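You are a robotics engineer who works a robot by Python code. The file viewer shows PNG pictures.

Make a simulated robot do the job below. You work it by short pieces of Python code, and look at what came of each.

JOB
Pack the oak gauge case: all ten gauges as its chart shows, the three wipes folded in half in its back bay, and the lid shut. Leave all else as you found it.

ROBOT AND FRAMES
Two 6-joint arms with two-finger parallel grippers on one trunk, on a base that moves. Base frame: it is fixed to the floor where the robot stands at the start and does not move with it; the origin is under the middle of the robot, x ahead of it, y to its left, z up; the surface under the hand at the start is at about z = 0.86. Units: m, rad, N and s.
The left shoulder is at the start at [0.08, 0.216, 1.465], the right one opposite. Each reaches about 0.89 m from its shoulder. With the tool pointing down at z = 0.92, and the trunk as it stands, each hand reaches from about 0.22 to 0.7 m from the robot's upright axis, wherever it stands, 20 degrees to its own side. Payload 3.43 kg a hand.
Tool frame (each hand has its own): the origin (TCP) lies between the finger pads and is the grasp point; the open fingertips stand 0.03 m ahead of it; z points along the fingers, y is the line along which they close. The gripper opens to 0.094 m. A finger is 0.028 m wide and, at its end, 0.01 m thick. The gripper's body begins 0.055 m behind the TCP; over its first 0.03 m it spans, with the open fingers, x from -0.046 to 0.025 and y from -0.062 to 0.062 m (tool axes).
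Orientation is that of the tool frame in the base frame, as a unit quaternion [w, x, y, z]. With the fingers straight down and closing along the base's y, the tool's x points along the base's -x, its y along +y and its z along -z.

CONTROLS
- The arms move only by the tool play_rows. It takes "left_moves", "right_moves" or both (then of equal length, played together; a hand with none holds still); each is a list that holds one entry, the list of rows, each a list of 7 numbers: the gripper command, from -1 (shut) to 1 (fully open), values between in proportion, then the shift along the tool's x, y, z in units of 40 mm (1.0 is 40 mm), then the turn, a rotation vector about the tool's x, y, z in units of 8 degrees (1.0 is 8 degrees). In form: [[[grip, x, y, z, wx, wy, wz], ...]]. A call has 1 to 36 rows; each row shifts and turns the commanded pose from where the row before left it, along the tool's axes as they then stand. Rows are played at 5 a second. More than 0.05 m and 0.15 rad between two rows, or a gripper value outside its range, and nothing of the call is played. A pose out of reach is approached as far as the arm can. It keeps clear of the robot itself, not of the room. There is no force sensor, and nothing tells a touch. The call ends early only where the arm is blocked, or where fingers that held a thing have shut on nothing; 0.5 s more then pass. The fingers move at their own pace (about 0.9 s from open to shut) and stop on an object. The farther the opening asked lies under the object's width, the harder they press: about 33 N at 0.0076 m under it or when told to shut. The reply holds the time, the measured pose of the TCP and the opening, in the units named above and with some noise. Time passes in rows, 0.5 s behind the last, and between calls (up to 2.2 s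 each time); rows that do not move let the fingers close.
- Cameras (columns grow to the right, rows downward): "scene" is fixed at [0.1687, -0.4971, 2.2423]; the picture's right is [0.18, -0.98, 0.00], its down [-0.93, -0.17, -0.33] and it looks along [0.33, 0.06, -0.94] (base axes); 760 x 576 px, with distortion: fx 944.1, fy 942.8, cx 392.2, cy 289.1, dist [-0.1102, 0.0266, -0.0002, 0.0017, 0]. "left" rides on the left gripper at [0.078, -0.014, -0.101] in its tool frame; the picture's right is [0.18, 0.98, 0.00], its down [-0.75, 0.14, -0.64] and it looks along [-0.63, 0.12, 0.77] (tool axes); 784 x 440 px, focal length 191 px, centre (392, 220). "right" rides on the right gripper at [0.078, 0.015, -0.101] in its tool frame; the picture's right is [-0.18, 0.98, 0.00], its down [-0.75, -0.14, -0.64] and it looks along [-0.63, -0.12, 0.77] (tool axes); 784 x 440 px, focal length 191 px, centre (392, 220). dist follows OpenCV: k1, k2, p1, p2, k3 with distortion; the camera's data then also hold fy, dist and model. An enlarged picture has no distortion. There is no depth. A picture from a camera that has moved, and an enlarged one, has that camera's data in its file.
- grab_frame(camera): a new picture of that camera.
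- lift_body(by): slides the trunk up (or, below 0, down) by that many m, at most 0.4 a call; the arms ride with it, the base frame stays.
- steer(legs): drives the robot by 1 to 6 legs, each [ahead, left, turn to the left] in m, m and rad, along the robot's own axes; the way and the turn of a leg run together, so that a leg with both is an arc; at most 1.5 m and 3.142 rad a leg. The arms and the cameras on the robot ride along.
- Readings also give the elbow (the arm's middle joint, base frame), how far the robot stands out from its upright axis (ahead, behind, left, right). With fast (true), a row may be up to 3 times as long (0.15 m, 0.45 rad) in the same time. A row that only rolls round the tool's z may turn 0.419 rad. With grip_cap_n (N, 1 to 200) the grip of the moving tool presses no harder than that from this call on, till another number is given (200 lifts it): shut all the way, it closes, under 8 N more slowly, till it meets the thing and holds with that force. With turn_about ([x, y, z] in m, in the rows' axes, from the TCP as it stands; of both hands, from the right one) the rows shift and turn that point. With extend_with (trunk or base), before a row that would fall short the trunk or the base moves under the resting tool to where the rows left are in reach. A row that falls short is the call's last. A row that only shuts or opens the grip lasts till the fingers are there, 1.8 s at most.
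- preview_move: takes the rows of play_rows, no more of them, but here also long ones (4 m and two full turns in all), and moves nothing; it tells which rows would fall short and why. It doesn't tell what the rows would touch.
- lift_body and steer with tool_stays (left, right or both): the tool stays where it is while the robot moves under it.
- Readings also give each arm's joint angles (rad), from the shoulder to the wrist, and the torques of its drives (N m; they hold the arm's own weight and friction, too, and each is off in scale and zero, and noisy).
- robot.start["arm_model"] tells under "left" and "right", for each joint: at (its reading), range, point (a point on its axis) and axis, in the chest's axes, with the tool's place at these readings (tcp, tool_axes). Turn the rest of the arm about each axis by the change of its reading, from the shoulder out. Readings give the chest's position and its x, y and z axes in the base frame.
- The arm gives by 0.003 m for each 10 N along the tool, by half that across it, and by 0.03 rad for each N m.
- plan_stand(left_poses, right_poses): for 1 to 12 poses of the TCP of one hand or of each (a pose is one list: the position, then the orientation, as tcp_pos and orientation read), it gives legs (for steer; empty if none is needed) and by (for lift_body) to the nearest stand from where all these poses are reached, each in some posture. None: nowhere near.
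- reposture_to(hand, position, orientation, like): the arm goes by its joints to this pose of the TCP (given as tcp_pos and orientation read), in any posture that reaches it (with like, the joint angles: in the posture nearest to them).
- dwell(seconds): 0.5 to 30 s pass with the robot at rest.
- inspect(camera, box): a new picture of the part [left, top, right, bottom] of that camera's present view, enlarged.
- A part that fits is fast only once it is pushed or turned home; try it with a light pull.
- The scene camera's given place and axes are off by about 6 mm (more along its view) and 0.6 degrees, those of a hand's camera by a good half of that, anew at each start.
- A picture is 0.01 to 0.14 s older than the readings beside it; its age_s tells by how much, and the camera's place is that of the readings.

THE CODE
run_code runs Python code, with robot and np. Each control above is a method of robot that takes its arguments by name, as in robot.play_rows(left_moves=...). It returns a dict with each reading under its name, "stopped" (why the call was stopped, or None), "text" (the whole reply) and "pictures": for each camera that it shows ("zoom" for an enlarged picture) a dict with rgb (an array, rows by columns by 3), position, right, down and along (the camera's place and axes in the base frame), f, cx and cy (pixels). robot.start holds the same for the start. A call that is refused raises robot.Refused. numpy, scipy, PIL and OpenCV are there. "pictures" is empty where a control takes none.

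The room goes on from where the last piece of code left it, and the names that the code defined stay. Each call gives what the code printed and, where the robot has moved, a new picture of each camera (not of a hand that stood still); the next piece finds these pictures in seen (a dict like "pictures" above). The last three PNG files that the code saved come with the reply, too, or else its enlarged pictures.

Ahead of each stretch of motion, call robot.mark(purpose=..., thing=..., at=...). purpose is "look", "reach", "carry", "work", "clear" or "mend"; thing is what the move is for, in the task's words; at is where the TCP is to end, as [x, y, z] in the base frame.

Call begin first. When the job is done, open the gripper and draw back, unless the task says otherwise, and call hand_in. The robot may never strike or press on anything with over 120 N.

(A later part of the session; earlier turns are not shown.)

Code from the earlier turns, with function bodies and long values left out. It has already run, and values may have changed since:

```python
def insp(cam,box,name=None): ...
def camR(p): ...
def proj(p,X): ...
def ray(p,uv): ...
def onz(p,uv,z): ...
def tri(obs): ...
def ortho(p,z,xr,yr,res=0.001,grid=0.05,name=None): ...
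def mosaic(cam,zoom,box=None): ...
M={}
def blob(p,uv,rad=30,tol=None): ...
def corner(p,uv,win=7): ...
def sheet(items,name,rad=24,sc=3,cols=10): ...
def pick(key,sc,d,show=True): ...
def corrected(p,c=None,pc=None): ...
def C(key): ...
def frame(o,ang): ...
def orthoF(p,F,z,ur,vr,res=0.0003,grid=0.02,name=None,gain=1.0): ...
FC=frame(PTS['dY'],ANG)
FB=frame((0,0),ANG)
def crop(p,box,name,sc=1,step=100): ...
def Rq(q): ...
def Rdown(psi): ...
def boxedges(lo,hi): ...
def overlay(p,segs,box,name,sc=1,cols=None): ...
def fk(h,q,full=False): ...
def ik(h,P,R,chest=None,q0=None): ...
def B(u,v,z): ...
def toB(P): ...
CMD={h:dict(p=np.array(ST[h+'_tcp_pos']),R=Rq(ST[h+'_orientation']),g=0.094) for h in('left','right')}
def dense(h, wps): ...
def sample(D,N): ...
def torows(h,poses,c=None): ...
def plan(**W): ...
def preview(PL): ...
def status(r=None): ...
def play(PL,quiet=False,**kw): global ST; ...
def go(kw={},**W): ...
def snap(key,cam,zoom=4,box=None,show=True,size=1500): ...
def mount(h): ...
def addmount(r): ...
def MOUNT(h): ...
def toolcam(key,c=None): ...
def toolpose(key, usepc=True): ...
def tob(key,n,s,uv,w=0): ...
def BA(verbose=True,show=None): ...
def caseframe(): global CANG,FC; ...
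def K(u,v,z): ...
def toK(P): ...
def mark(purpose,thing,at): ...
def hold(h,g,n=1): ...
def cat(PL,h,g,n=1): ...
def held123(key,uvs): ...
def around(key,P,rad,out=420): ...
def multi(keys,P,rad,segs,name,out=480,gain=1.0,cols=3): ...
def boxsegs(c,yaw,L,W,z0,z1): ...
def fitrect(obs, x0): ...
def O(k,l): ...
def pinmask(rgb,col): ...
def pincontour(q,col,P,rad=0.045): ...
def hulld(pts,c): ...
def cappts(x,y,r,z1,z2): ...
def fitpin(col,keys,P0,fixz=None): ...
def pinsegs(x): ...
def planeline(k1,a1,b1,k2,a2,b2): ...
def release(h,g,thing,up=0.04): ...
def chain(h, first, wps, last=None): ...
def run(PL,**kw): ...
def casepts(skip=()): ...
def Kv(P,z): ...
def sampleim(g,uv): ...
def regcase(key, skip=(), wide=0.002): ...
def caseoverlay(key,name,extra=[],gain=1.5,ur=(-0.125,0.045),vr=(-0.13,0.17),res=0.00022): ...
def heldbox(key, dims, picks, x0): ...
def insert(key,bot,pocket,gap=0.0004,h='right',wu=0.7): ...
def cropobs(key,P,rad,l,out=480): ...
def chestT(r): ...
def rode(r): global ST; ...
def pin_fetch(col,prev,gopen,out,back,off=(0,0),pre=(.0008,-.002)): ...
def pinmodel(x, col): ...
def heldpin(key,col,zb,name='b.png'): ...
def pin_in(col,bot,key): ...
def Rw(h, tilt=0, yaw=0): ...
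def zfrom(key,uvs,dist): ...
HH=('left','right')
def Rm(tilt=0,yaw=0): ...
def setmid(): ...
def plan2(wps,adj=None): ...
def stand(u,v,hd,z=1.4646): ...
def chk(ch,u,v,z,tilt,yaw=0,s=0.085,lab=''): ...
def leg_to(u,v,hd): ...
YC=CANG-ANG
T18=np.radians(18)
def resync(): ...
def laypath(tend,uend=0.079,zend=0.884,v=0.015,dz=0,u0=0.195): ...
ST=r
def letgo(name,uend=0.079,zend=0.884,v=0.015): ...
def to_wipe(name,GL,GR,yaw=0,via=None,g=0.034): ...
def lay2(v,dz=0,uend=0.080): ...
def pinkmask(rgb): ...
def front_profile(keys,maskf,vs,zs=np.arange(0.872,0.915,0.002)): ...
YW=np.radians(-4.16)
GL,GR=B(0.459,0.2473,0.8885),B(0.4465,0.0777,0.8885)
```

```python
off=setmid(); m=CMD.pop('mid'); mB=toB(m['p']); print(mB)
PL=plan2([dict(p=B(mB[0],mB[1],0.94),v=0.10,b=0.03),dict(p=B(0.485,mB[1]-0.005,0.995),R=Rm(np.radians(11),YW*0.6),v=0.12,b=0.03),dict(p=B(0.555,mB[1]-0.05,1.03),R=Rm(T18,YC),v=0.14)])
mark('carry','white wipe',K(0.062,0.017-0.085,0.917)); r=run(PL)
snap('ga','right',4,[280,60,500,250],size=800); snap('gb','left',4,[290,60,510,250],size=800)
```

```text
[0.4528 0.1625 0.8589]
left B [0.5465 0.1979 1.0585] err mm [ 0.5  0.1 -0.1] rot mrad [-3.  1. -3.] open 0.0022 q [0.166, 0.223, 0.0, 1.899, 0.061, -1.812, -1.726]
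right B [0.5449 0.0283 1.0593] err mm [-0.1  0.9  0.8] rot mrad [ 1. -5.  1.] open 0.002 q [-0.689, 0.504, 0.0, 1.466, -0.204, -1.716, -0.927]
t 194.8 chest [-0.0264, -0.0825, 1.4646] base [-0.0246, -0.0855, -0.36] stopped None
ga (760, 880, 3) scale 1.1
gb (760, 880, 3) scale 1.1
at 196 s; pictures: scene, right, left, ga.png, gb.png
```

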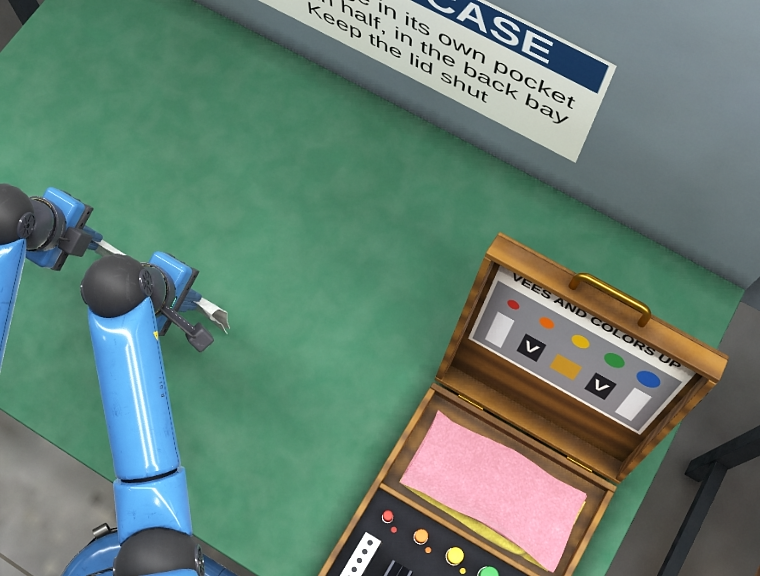

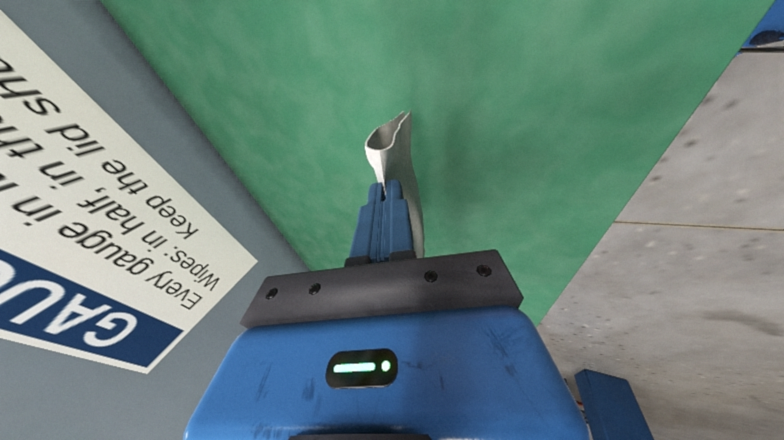

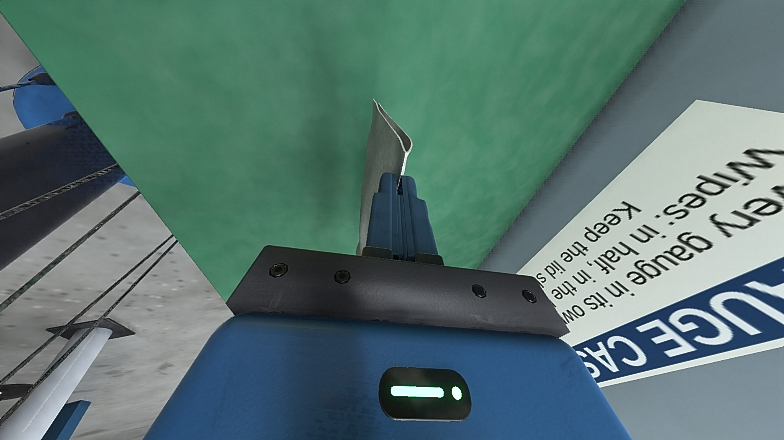

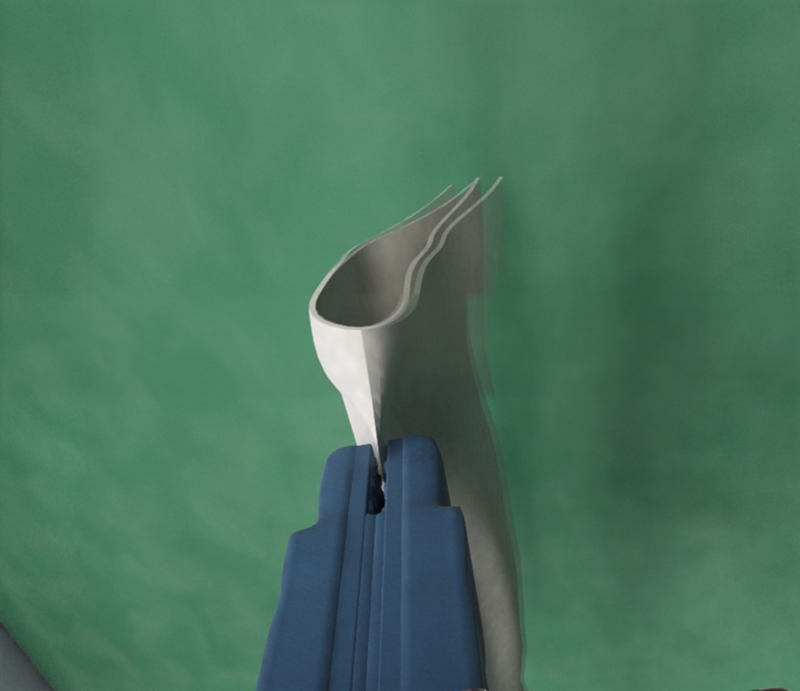

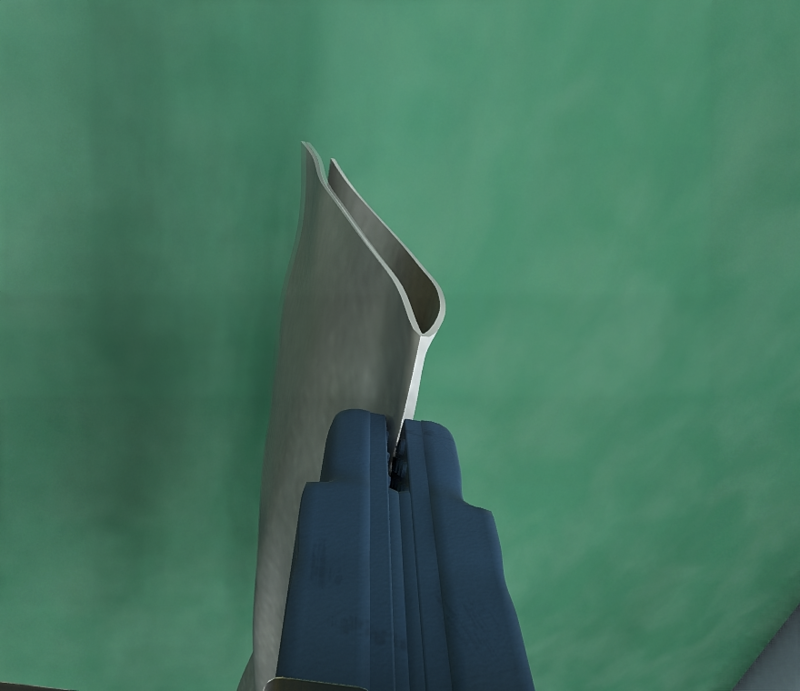

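```python
q=C('s0'); o=np.array([1700,900])
def onv(uv,v):
    d=ray(q,np.array(uv)+o); t=(v-(q['position']-FC[0])@FC[2])/(d@FC[2]); return toK(q['position']+t*d)
print('cam',toK(q['position']))
def pairw(a,b,W):
    from scipy.optimize import brentq
    f=lambda z:np.linalg.norm(onz(q,np.array(a)+o,z)-onz(q,np.array(b)+o,z))-W
    z=brentq(f,0.8,1.4); return toK(onz(q,np.array([a,b])+o,z))
print('base back',pairw((76,680),(826,1102),0.303))
E1=pairw((293,152),(1248,662),0.303); E2=pairw((347,66),(1285,570),0.303); print(E1,E2,sep='\n')
a=E1.mean(0)[[0,2]]; b=E2.mean(0)[[0,2]]; print('face dir',b-a,np.degrees(np.arctan2(*(b-a)[::-1])))
HG=np.array([0.214,0.895]); print('rim',np.linalg.norm(a-HG),np.degrees(np.arctan2((a-HG)[1],-(a-HG)[0])))
th=np.arctan2((a-HG)[1],-(a-HG)[0]); er=np.array([-np.cos(th),np.sin(th)]); et=np.array([np.sin(th),np.cos(th)])
cam=toK(q['position'])
def hit(uv,p0,dirv):
    d=ray(q,np.array(uv)+o); dk=np.array([d@FC[1],d@FC[2],d[2]])
    t,s=np.linalg.solve(np.array([[dk[0],-dirv[0]],[dk[2],-dirv[1]]]),p0-cam[[0,2]]); return cam+t*dk,s
p1,s1=hit((643,286),a,et); p2,s2=hit((921,437),a,et); print('posts',p1,p2,s1,s2)
pb,sb=hit((822,301),a+et*(s1+s2)/2,er); print('bar',pb,sb)
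HB=pb[[0,2]]; print('rho',np.linalg.norm(HB-HG),np.degrees(np.arctan2((HB-HG)[1],-(HB-HG)[0])))
```

```text
cam [-0.1103  0.0676  2.2474]
base back [[ 0.2055  0.17    0.9009]
 [ 0.2086 -0.133   0.9009]]
[[ 0.2995  0.1695  1.2221]
 [ 0.3021 -0.1335  1.2221]]
[[ 0.3351  0.1697  1.2137]
 [ 0.3356 -0.1333  1.2137]]
face dir [ 0.0345 -0.0084] -13.625770604568592
rim 0.3383833946918688 104.86238186563031
posts [0.3166 0.0627 1.2179] [ 0.3165 -0.0266  1.2179] 0.016360288158117225 0.016260518007506768
bar [0.3251 0.0175 1.25  ] 0.03324556097901372
rho 0.3719867066734435 107.37542048218585
at 196 s; pictures: none, as the robot has not moved
```

```python
S4=stand(-0.025,-0.265,0)
for a in[(0.60,-0.42,1.03,18),(0.623,-0.457,1.012,18),(0.632,-0.457,0.986,18),(0.513,-0.457,0.886,24)]: chk(S4,*a,lab='S4')
def lidpose(thdeg,tiltdeg,HG=HG,rho=0.372,depth=0.017,v=0.018):
    t=np.radians(thdeg); R=Rw('right',np.radians(tiltdeg),YC)
    return K(HG[0]-rho*np.cos(t),v,HG[1]+rho*np.sin(t))-R[:,2]*depth,R
q0=None
for thd,tl in((107.4,42),(90,45),(70,47),(50,45),(30,37),(15,29),(2.5,23)):
    P,R=lidpose(thd,tl); q0,e=ik('right',P,R,S4,np.array([0,.6,0,1.5,0,-1.4,-1.57])); print(thd,toB(P),q0.round(2),round(e,4))
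r=robot.steer(legs=[leg_to(-0.025,-0.265,0)]); rode(r); print(r['chest axes'])
PL=plan2([dict(p=B(0.58,-0.25,1.03),R=Rm(T18,YC),v=0.2,b=0.08),dict(p=K(0.155,0.05,1.03),v=0.2,b=0.025),dict(p=K(0.18,0.019,1.015),v=0.1)])
r=run(PL); print(toB(np.array(r['chest position'])),r['chest axes'])
```

```text
S4 (0.6, -0.42, 1.03, 18) l [-0.54  0.61  1.27 -0.16 -1.62 -1.06] e=0.0000 r [ 0.05  0.39  1.64  0.02 -1.72 -1.62] e=0.0000
S4 (0.623, -0.457, 1.012, 18) l [-0.58  0.74  0.99 -0.17 -1.46 -1.  ] e=0.0000 r [ 0.12  0.45  1.5   0.04 -1.63 -1.69] e=0.0000
S4 (0.632, -0.457, 0.986, 18) l [-0.57  0.78  0.84 -0.17 -1.35 -0.99] e=0.0000 r [ 0.12  0.46  1.4   0.04 -1.54 -1.69] e=0.0000
S4 (0.513, -0.457, 0.886, 24) l [-0.73  0.38  1.18 -0.29 -1.25 -0.79] e=0.0000 r [ 0.17  0.03  1.65  0.07 -1.26 -1.75] e=0.0000
107.4 [ 0.7544 -0.4587  1.2626] [-0.04  0.83  0.    1.42 -0.03 -1.51 -1.54] 0.0
90 [ 0.6425 -0.4583  1.279 ] [-0.05  0.59  0.    1.95 -0.04 -1.75 -1.54] 0.0
70 [ 0.5148 -0.4578  1.2562] [-0.07  0.28  0.    2.4  -0.06 -1.86 -1.53] 0.0
50 [ 0.4034 -0.4574  1.192 ] [-0.12 -0.1   0.    2.57 -0.09 -1.7  -1.49] 0.0254
30 [ 0.3221 -0.4571  1.0946] [-0.17 -0.51  0.    2.57 -0.11 -1.42 -1.42] 0.0145
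15 [ 0.2869 -0.457   1.0061] [-0.18 -0.63  0.    2.43 -0.09 -1.3  -1.39] 0.0
2.5 [ 0.2762 -0.4569  0.9269] [-0.17 -0.6   0.    2.2  -0.07 -1.2  -1.39] 0.0
left B [0.5184 0.0169 1.059 ] err mm [0.6 1.1 0.4] rot mrad [-1.  2. -6.] open 0.0022 q [0.166, 0.222, 0.0, 1.899, 0.061, -1.812, -1.728]
right B [ 0.516  -0.153   1.0598] err mm [-0.4  1.6  1.3] rot mrad [ 2. -7.  1.] open 0.002 q [-0.689, 0.503, 0.0, 1.468, -0.204, -1.717, -0.927]
t 198.8 chest [-0.117, -0.2414, 1.4646] base [-0.1178, -0.2406, -0.358] stopped None
[[0.9368, -0.35, -0.0001], [0.35, 0.9367, 0.0018], [-0.0005, -0.0017, 1.0]]
left B [ 0.6108 -0.3702  1.0444] err mm [-0.1  2.1  0.8] rot mrad [-1.  2. -6.] open 0.0022 q [-0.581, 0.728, 0.0, 1.026, -0.164, -1.487, -1.011]
right B [ 0.6102 -0.5384  1.043 ] err mm [ 0.7  3.8 -0.5] rot mrad [-3. -6. -4.] open 0.002 q [0.122, 0.429, 0.0, 1.534, 0.035, -1.644, -1.674]
t 202.6 chest [-0.1157, -0.2393, 1.4646] base [-0.1176, -0.2403, -0.358] stopped None
[-0.0237 -0.2647  1.4646] [[0.9369, -0.3496, -0.0004], [0.3496, 0.9369, 0.0003], [0.0003, -0.0004, 1.0]]
at 203 s; pictures: scene, right, left
```

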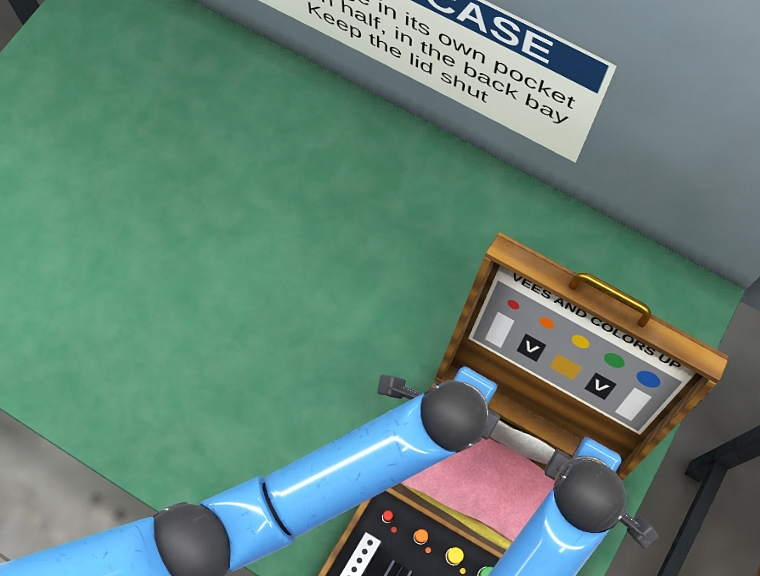

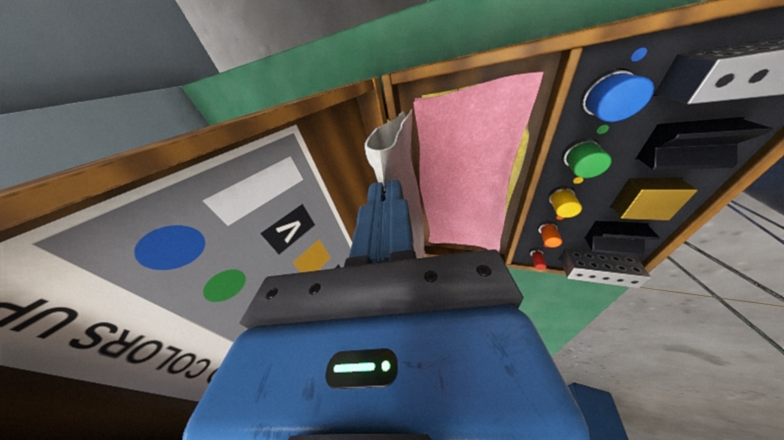

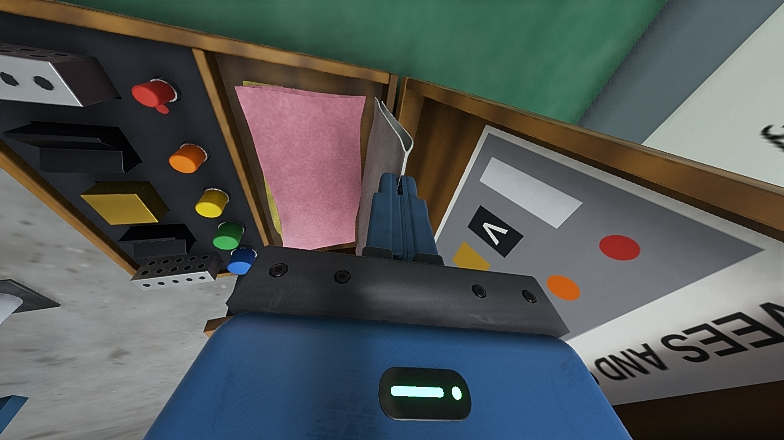

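```python
e=np.mean([np.array(ST[h+'_tcp_pos'])-CMD[h]['p'] for h in HH],0)
for h in HH: CMD[h]['p']=CMD[h]['p']+e*[1,1,0]
v=0.018
PL=plan2([dict(p=K(0.185,v,0.998),v=0.05,b=0.005),dict(p=K(0.190,v,0.987),v=0.05,b=0.003),dict(p=K(0.160,v,0.969),v=0.06,b=0.015),dict(p=K(0.116,v,0.929),R=Rm(np.radians(21),YC),v=0.07,b=0.02),dict(p=K(0.080,v,0.899),R=Rm(np.radians(24),YC),v=0.06,b=0.008),dict(p=K(0.075,v,0.886),v=0.04)])
mark('work','white wipe',PL['right'][-1]['p']); r=run(PL)
print(r['left_joint torques'],r['right_joint torques'])
snap('ga','right',4,[240,90,480,270],size=900); snap('gb','left',4,[300,80,560,270],size=900); snap('gs','scene',3,[370,370,640,575],size=900)
```

```text
left B [ 0.5032 -0.3733  0.9151] err mm [-0.7 -0.4  1.7] rot mrad [-2.  5. -5.] open 0.0022 q [-0.728, 0.386, 0.0, 1.176, -0.279, -1.25, -0.808]
right B [ 0.5039 -0.5417  0.9134] err mm [1.3 0.7 0. ] rot mrad [-1. -5.  4.] open 0.002 q [0.173, 0.031, 0.0, 1.646, 0.073, -1.26, -1.747]
t 206.3 chest [-0.1157, -0.239, 1.4646] base [-0.1176, -0.2403, -0.358] stopped None
[2.25, 18.41, 2.57, 4.9, -0.57, 0.76, 0.09] [-0.85, 10.24, 0.43, 8.49, -0.04, 0.41, 0.08]
ga (720, 960, 3) scale 1.0666666666666667
gb (760, 1040, 3) scale 1.1555555555555554
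gs (631, 833, 3) scale 1.0
at 206 s; pictures: scene, right, left, ga.png, gb.png, gs.png
```

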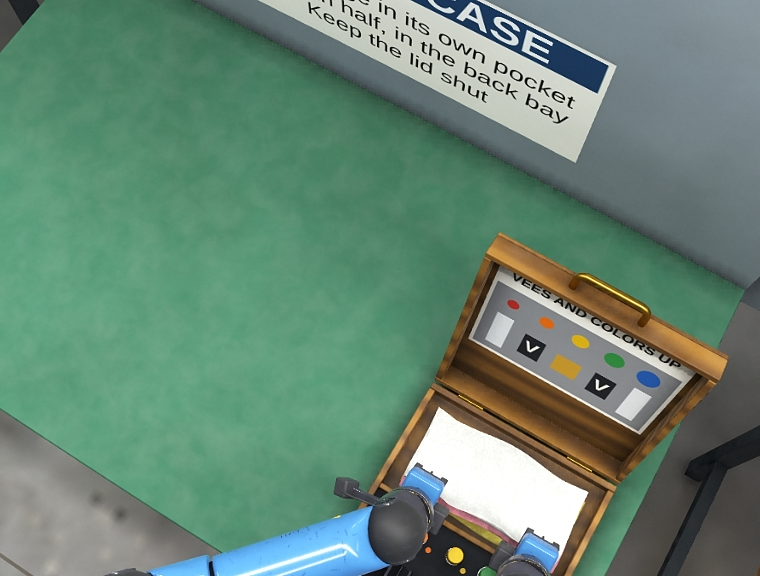

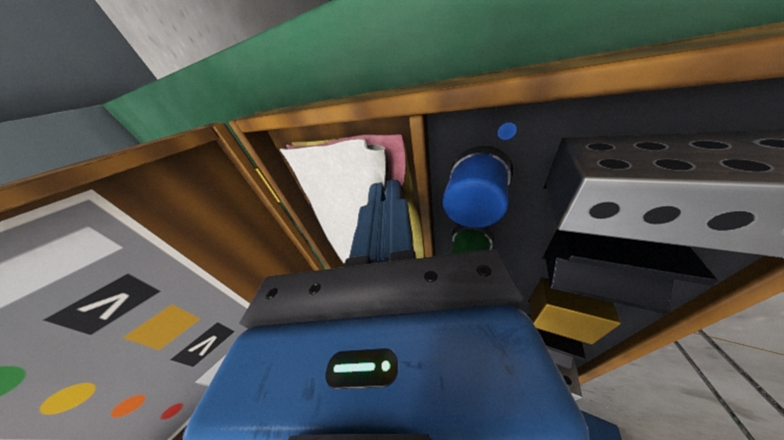

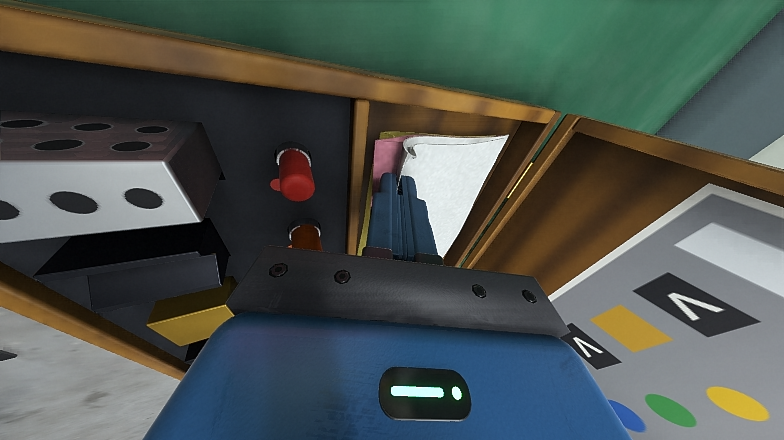

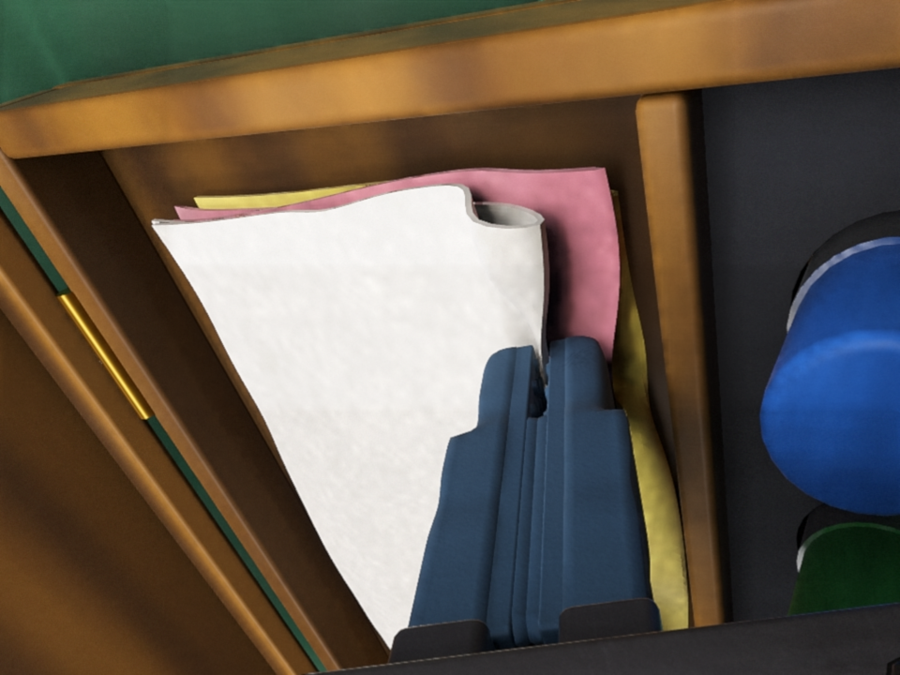

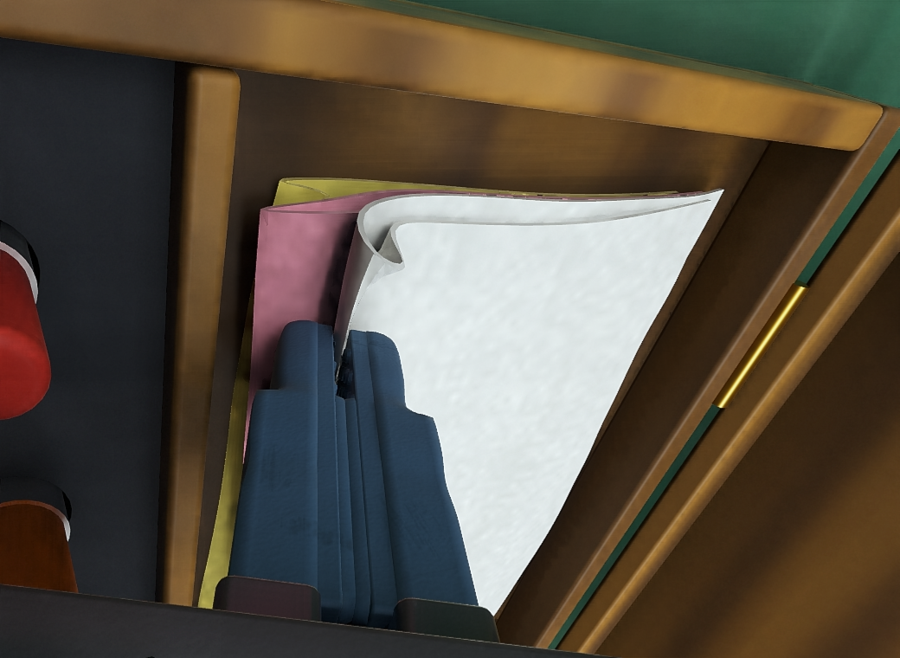

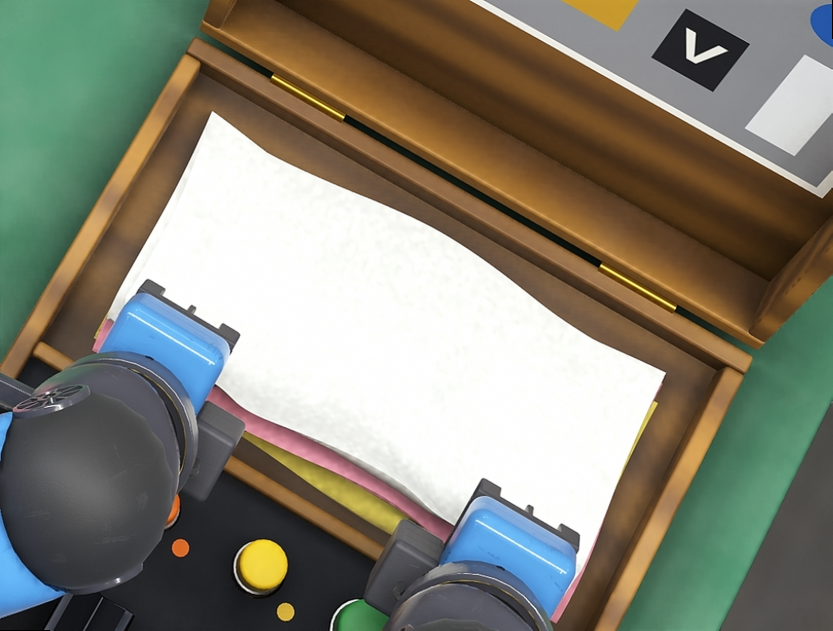

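```python
run(plan2([dict(p=K(0.0695,v,0.893),v=0.04)]),quiet=True)
mark('clear','white wipe',K(0.04,v-0.085,0.975))
run({h:hold(h,0.016) for h in HH},quiet=True)
r=run(plan2([dict(p=K(0.0615,v,0.901),v=0.04,b=0.003),dict(p=K(0.051,v,0.928),v=0.08,b=0.01),dict(p=K(0.049,v,0.96),v=0.12,g=0.028)]))
snap('ga','right',4,[240,80,480,270],size=900); snap('gb','left',4,[300,80,560,270],size=900); snap('gs','scene',3,[370,370,640,575],size=900)
```

```text
left B [ 0.4769 -0.3736  0.9892] err mm [-1.1 -0.6  1.8] rot mrad [-1.  5. -8.] open 0.0282 q [-0.766, 0.328, 0.0, 1.496, -0.276, -1.511, -0.846]
right B [ 0.4773 -0.5417  0.9869] err mm [ 0.7  0.9 -0.5] rot mrad [-1. -5.  4.] open 0.028 q [0.185, -0.019, 0.0, 1.934, 0.075, -1.497, -1.742]
t 209.9 chest [-0.1158, -0.239, 1.4646] base [-0.1176, -0.2403, -0.358] stopped None
ga (760, 960, 3) scale 1.0666666666666667
gb (760, 1040, 3) scale 1.1555555555555554
gs (631, 833, 3) scale 1.0
at 210 s; pictures: scene, right, left, ga.png, gb.png, gs.png
```

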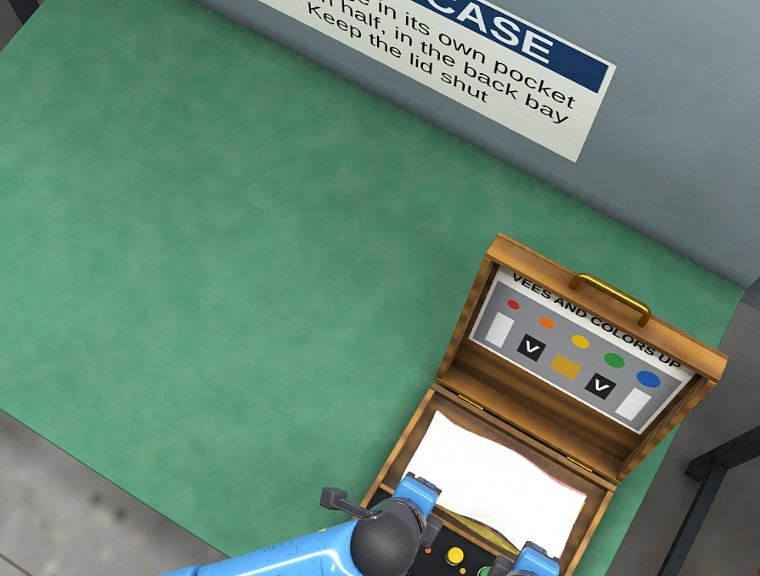

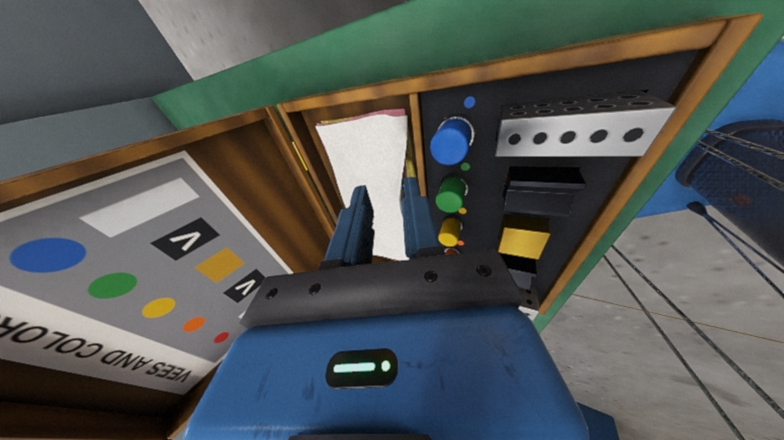

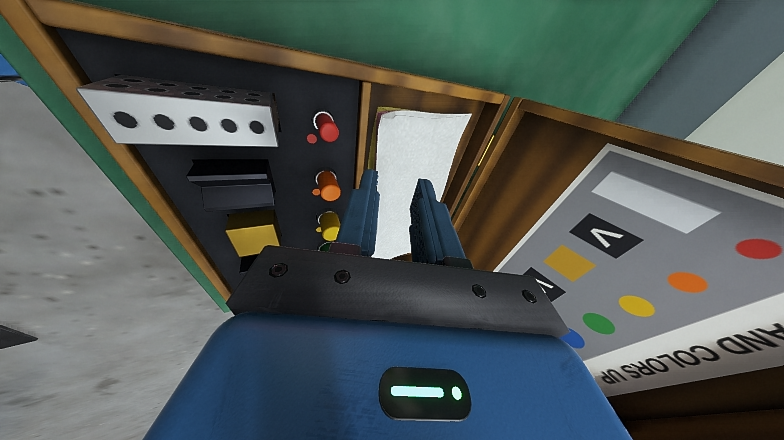

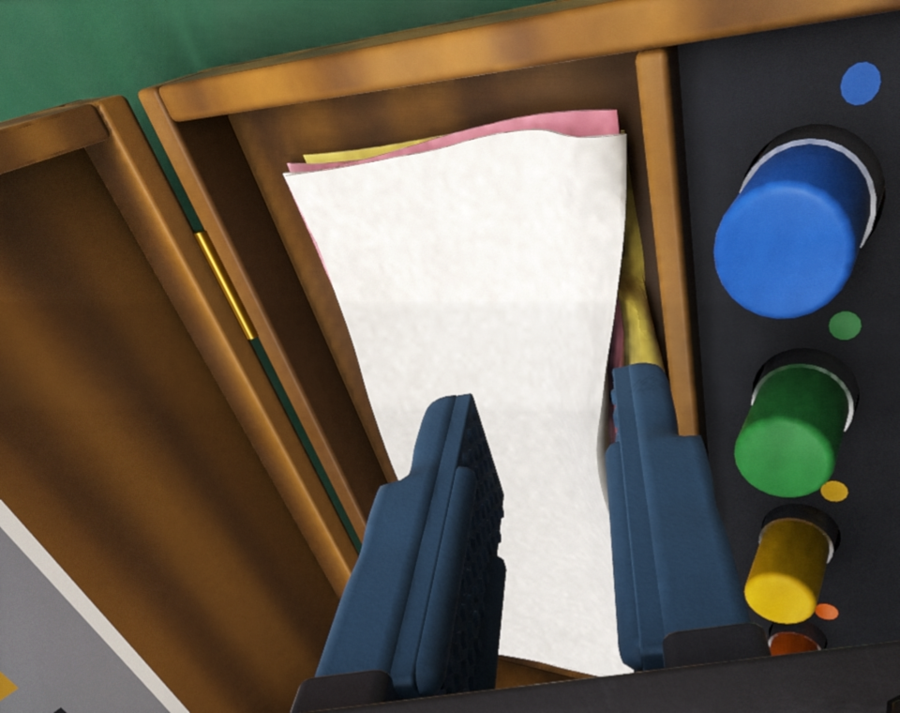

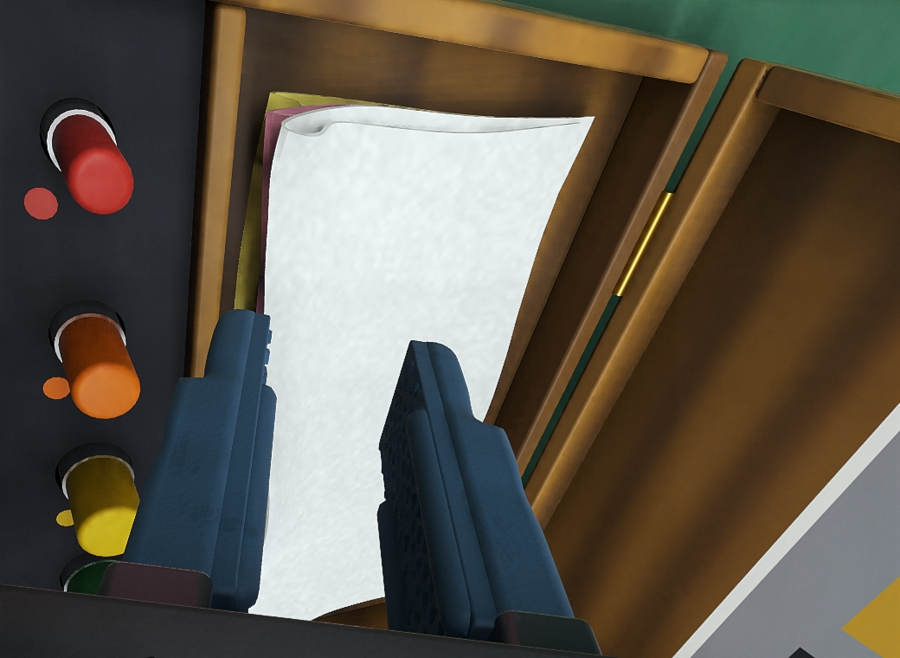

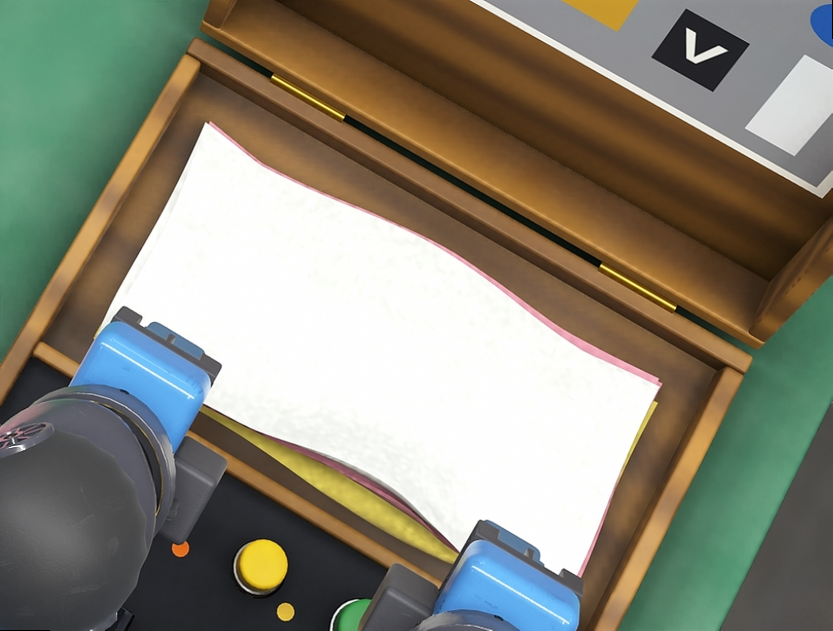

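```python
def whitemask(rgb):
    r,g,b=[rgb[...,i].astype(int) for i in range(3)]
    return (np.minimum(np.minimum(r,g),b)>165)&(abs(r-g)<20)&(abs(b-g)<20)
vs=np.array([0.06,0.04,0.02,0.0,-0.02,-0.04])
o_,zs=front_profile(['ga','gb','gs'],whitemask,vs,np.arange(0.880,0.925,0.005))
print('z',(zs*1000).round())
for i,v_ in enumerate(vs): print(v_,*['%s %s'%(k,(o_[k][i]*1000).round().tolist()) for k in o_],sep='\n   ')
# hinge pins
for a,b in(((186,720),(531,328)),((283,776),(467,347)),((624,972),(277,399)),((725,1029),(229,410))):
    X,e=tri([(C('s0'),np.array(a)+[1700,900]),(C('r1'),np.array(b)*M['r1']['sc'])]); print(toK(X),e)
```

```text
z [880. 885. 890. 895. 900. 905. 910. 915. 920. 925.]
0.06
   ga [89.0, 87.0, 85.0, 82.0, 80.0, 78.0, 75.0, 73.0, 71.0, 67.0]
   gb [72.0, 70.0, 67.0, 65.0, 63.0, 64.0, 63.0, 61.0, 59.0, 56.0]
   gs [65.0, 64.0, 64.0, 63.0, 62.0, 62.0, 61.0, 60.0, 60.0, 59.0]
0.04
   ga [87.0, 85.0, 82.0, 80.0, 78.0, 76.0, 73.0, 71.0, 69.0, 67.0]
   gb [77.0, 75.0, 73.0, 71.0, 69.0, 66.0, 64.0, 62.0, 60.0, 58.0]
   gs [68.0, 67.0, 67.0, 66.0, 65.0, 65.0, 64.0, 64.0, 63.0, 62.0]
0.02
   ga [86.0, 83.0, 80.0, 78.0, 76.0, 73.0, 71.0, 69.0, 67.0, 64.0]
   gb [79.0, 77.0, 75.0, 72.0, 70.0, 68.0, 66.0, 63.0, 61.0, 59.0]
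   gs [73.0, 72.0, 71.0, 70.0, 70.0, 69.0, 69.0, 68.0, 67.0, 67.0]
0.0
   ga [86.0, 83.0, 81.0, 78.0, 75.0, 72.0, 69.0, 67.0, 65.0, 62.0]
   gb [80.0, 78.0, 76.0, 74.0, 71.0, 70.0, 68.0, 65.0, 63.0, 61.0]
   gs [74.0, 74.0, 73.0, 73.0, 72.0, 71.0, 71.0, 70.0, 69.0, 68.0]
-0.02
   ga [81.0, 79.0, 77.0, 76.0, 74.0, 72.0, 70.0, 67.0, 64.0, 62.0]
   gb [82.0, 80.0, 78.0, 75.0, 73.0, 71.0, 68.0, 66.0, 64.0, 61.0]
   gs [75.0, 74.0, 73.0, 72.0, 72.0, 71.0, 70.0, 70.0, 69.0, 68.0]
-0.04
   ga [75.0, 73.0, 72.0, 70.0, 69.0, 67.0, 65.0, 63.0, 62.0, 60.0]
   gb [83.0, 81.0, 79.0, 76.0, 74.0, 72.0, 69.0, 63.0, 71.0, 83.0]
   gs [70.0, 69.0, 69.0, 68.0, 67.0, 66.0, 66.0, 65.0, 64.0, 63.0]
[0.2138 0.1284 0.8965] [0.0003 0.0003]
[0.2139 0.0879 0.897 ] [0.0001 0.0001]
[ 0.2143 -0.0512  0.896 ] [0.0001 0.0001]
[ 0.2141 -0.0916  0.895 ] [0.0006 0.0006]
at 210 s; pictures: none, as the robot has not moved
```

```python
def tip(u,v_,z,tl):
    R=Rw('right',np.radians(tl),YC); return dict(p=K(u,v_,z)-0.03*R[:,2],R=R)
D={'right':dense('right',[dict(**tip(0.096,0.003,0.935,24),g=0.0,v=0.1,b=0.012),dict(**tip(0.090,0.003,0.912,22),v=0.08,b=0.008),dict(**tip(0.068,0.003,0.888,18),v=0.05,b=0.004),dict(**tip(0.067,0.003,0.878,17),v=0.035)]),
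   'left':dense('left',[dict(p=B(0.42,-0.10,0.99),R=Rw('left',0.0),g=0.06,v=0.23)])}
N=int(np.ceil(D['right'][0][-1]/0.2)); NL=int(np.ceil(D['left'][0][-1]/0.2)); print(N,NL)
pr=sample(D['right'],N); pl=sample(D['left'],NL)
pr=hold('right',CMD['right']['g'],1)+pr
n=max(len(pr),len(pl)); pr+=[pr[-1]]*(n-len(pr)); pl+=[pl[-1]]*(n-len(pl))
print([round(float((a['p']-b['p'])@FB[2]),3) for a,b in zip(pl,pr)])
mark('work','white wipe',pr[-1]['p'])
r=run({'left':pl,'right':pr}); print(r['right_joint torques'])
snap('ga','right',4,[240,60,480,270],size=900); snap('gs','scene',3,[370,370,640,575],size=900)
```

```text
11 8
[0.184, 0.207, 0.236, 0.266, 0.296, 0.328, 0.359, 0.373, 0.373, 0.373, 0.373, 0.373]
left B [ 0.4206 -0.1005  0.9911] err mm [ 0.4 -0.7  1.1] rot mrad [-0. -0. -7.] open 0.0612 q [-0.145, 0.072, 0.0, 1.902, 0.0, -1.974, -1.436]
right B [ 0.4991 -0.4714  0.9068] err mm [0.9 1.1 0.1] rot mrad [-2. -9.  1.] open 0.0 q [-0.017, 0.066, 0.0, 1.611, -0.005, -1.372, -1.546]
t 212.8 chest [-0.1158, -0.2388, 1.4646] base [-0.1176, -0.2403, -0.358] stopped None
[-0.96, 10.16, 0.32, 8.44, -0.15, 0.22, 0.11]
ga (840, 960, 3) scale 1.0666666666666667
gs (631, 833, 3) scale 1.0
at 213 s; pictures: scene, right, left, ga.png, gs.png
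```

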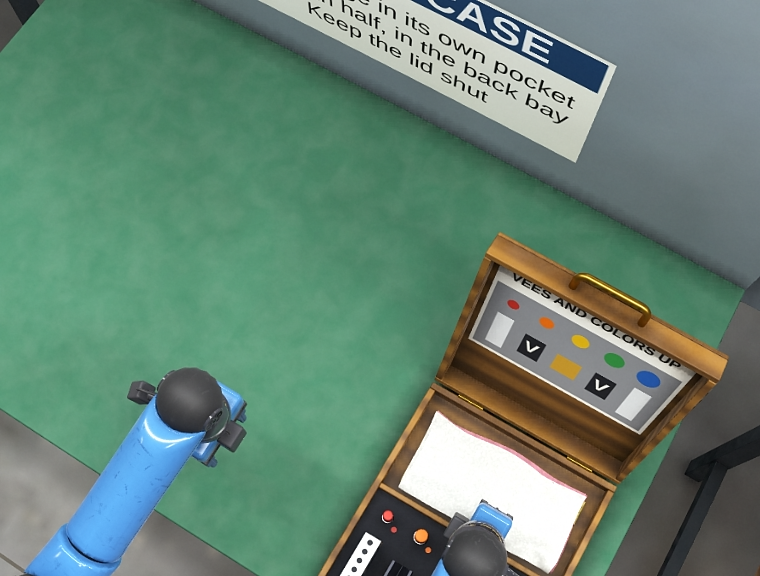

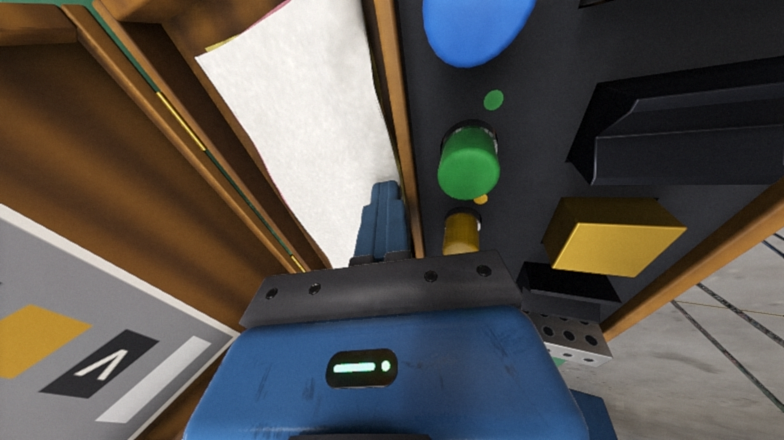

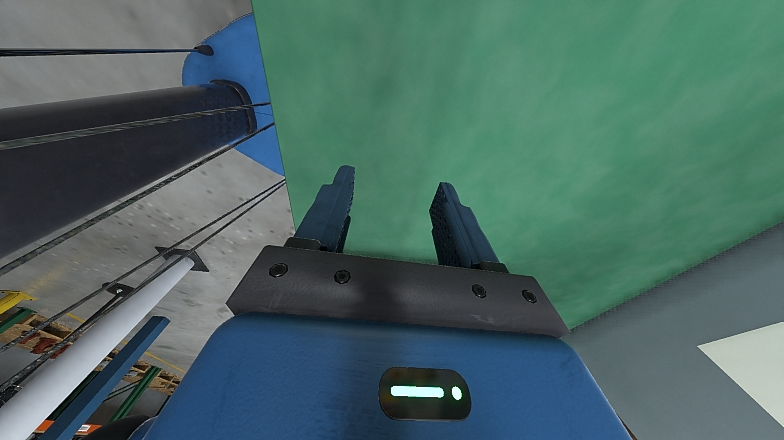

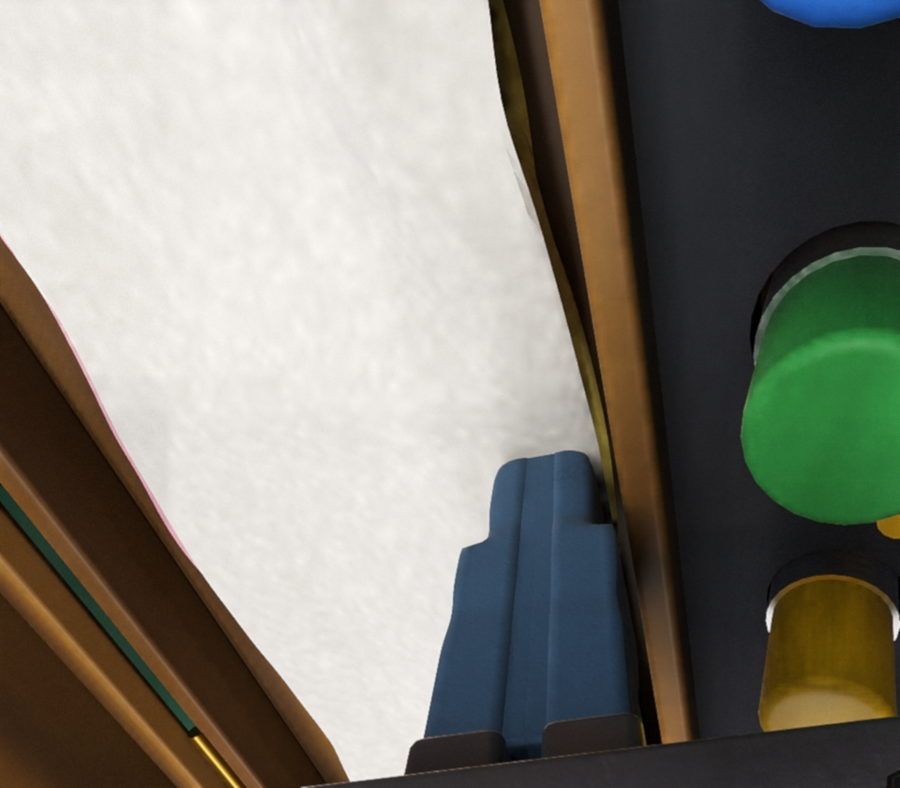

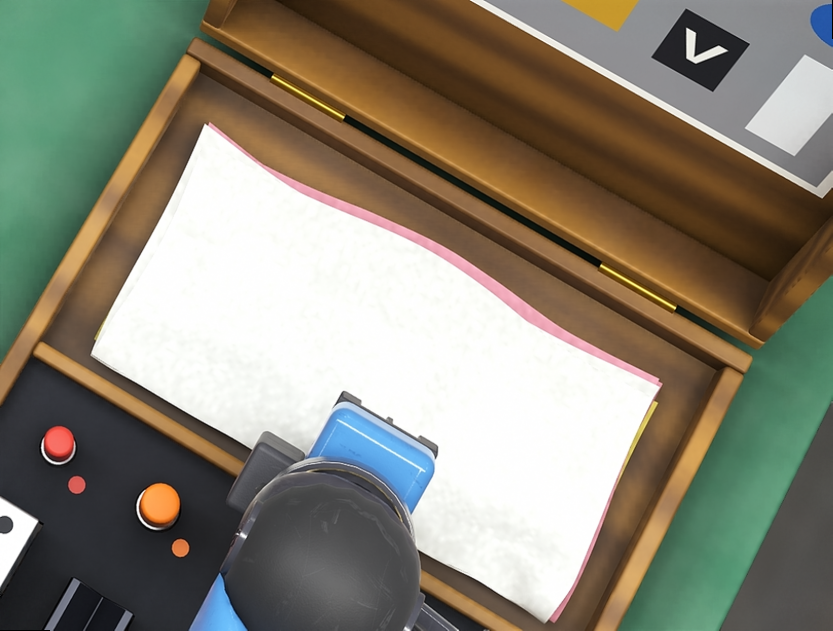

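```python
HG=np.array([0.214,0.896]); RHO=float(np.linalg.norm(HB-HG)); TH0=float(np.degrees(np.arctan2((HB-HG)[1],-(HB-HG)[0]))); print(RHO,TH0)
S5=stand(-0.11,-0.265,0); q0=np.array([0,.6,0,1.5,0,-1.4,-1.57])
def tiltof(th): return np.interp(th,[2.5,20,50,80,108],[24,33,46,50,48])
for thd in(107.4,90,70,60,50,40,30,15,2.5):
    P,R=lidpose(thd,tiltof(thd),HG,RHO); q,e=ik('right',P,R,S5,q0); print(thd,toB(P),q.round(2),round(e,4))
mark('reach','lid handle',lidpose(TH0,48,HG,RHO)[0])
r=run(plan(right=[dict(**tip(0.065,0.0,0.92,17),v=0.1,b=0.015),dict(**tip(0.11,-0.01,1.02,26),g=0.03,v=0.2)]))
snap('r20','right',4,[120,0,784,300],size=1400); snap('s3','scene',4,[330,370,640,575],size=1000)
```

```text
0.3710324583253246 107.42153591068524
107.4 [ 0.7528 -0.4587  1.2614] [-0.04  1.01  0.    0.98 -0.03 -1.15 -1.53] 0.0
90 [ 0.6416 -0.4583  1.2781] [-0.04  0.71  0.    1.64 -0.04 -1.49 -1.54] 0.0
70 [ 0.5148 -0.4578  1.2559] [-0.06  0.42  0.    2.12 -0.05 -1.7  -1.54] 0.0
60 [ 0.4565 -0.4576  1.2288] [-0.07  0.26  0.    2.29 -0.05 -1.73 -1.53] 0.0
50 [ 0.4038 -0.4574  1.192 ] [-0.08  0.07  0.    2.41 -0.06 -1.68 -1.52] 0.0
40 [ 0.359  -0.4572  1.1472] [-0.09 -0.09  0.    2.45 -0.06 -1.64 -1.5 ] 0.0
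30 [ 0.3229 -0.4571  1.095 ] [-0.1  -0.24  0.    2.43 -0.07 -1.54 -1.48] 0.0
15 [ 0.2875 -0.457   1.0067] [-0.11 -0.37  0.    2.28 -0.06 -1.38 -1.46] 0.0
2.5 [ 0.2769 -0.4569  0.9277] [-0.11 -0.36  0.    2.06 -0.05 -1.28 -1.46] 0.0
left B [ 0.4205 -0.1006  0.9911] err mm [ 0.3 -0.7  1.1] rot mrad [-0. -0. -7.] open 0.0612 q [-0.145, 0.072, 0.0, 1.902, 0.0, -1.974, -1.436]
right B [ 0.5371 -0.4855  1.0473] err mm [-0.   0.4  0.3] rot mrad [ 6. -4.  3.] open 0.0298 q [0.021, 0.157, 0.0, 1.911, 0.012, -1.613, -1.581]
t 214.7 chest [-0.1158, -0.2388, 1.4646] base [-0.1176, -0.2403, -0.358] stopped None
r20 (1200, 2656, 3) scale 1.8971428571428572
s3 (841, 1271, 3) scale 1.271
at 215 s; pictures: scene, right, r20.png, s3.png
```

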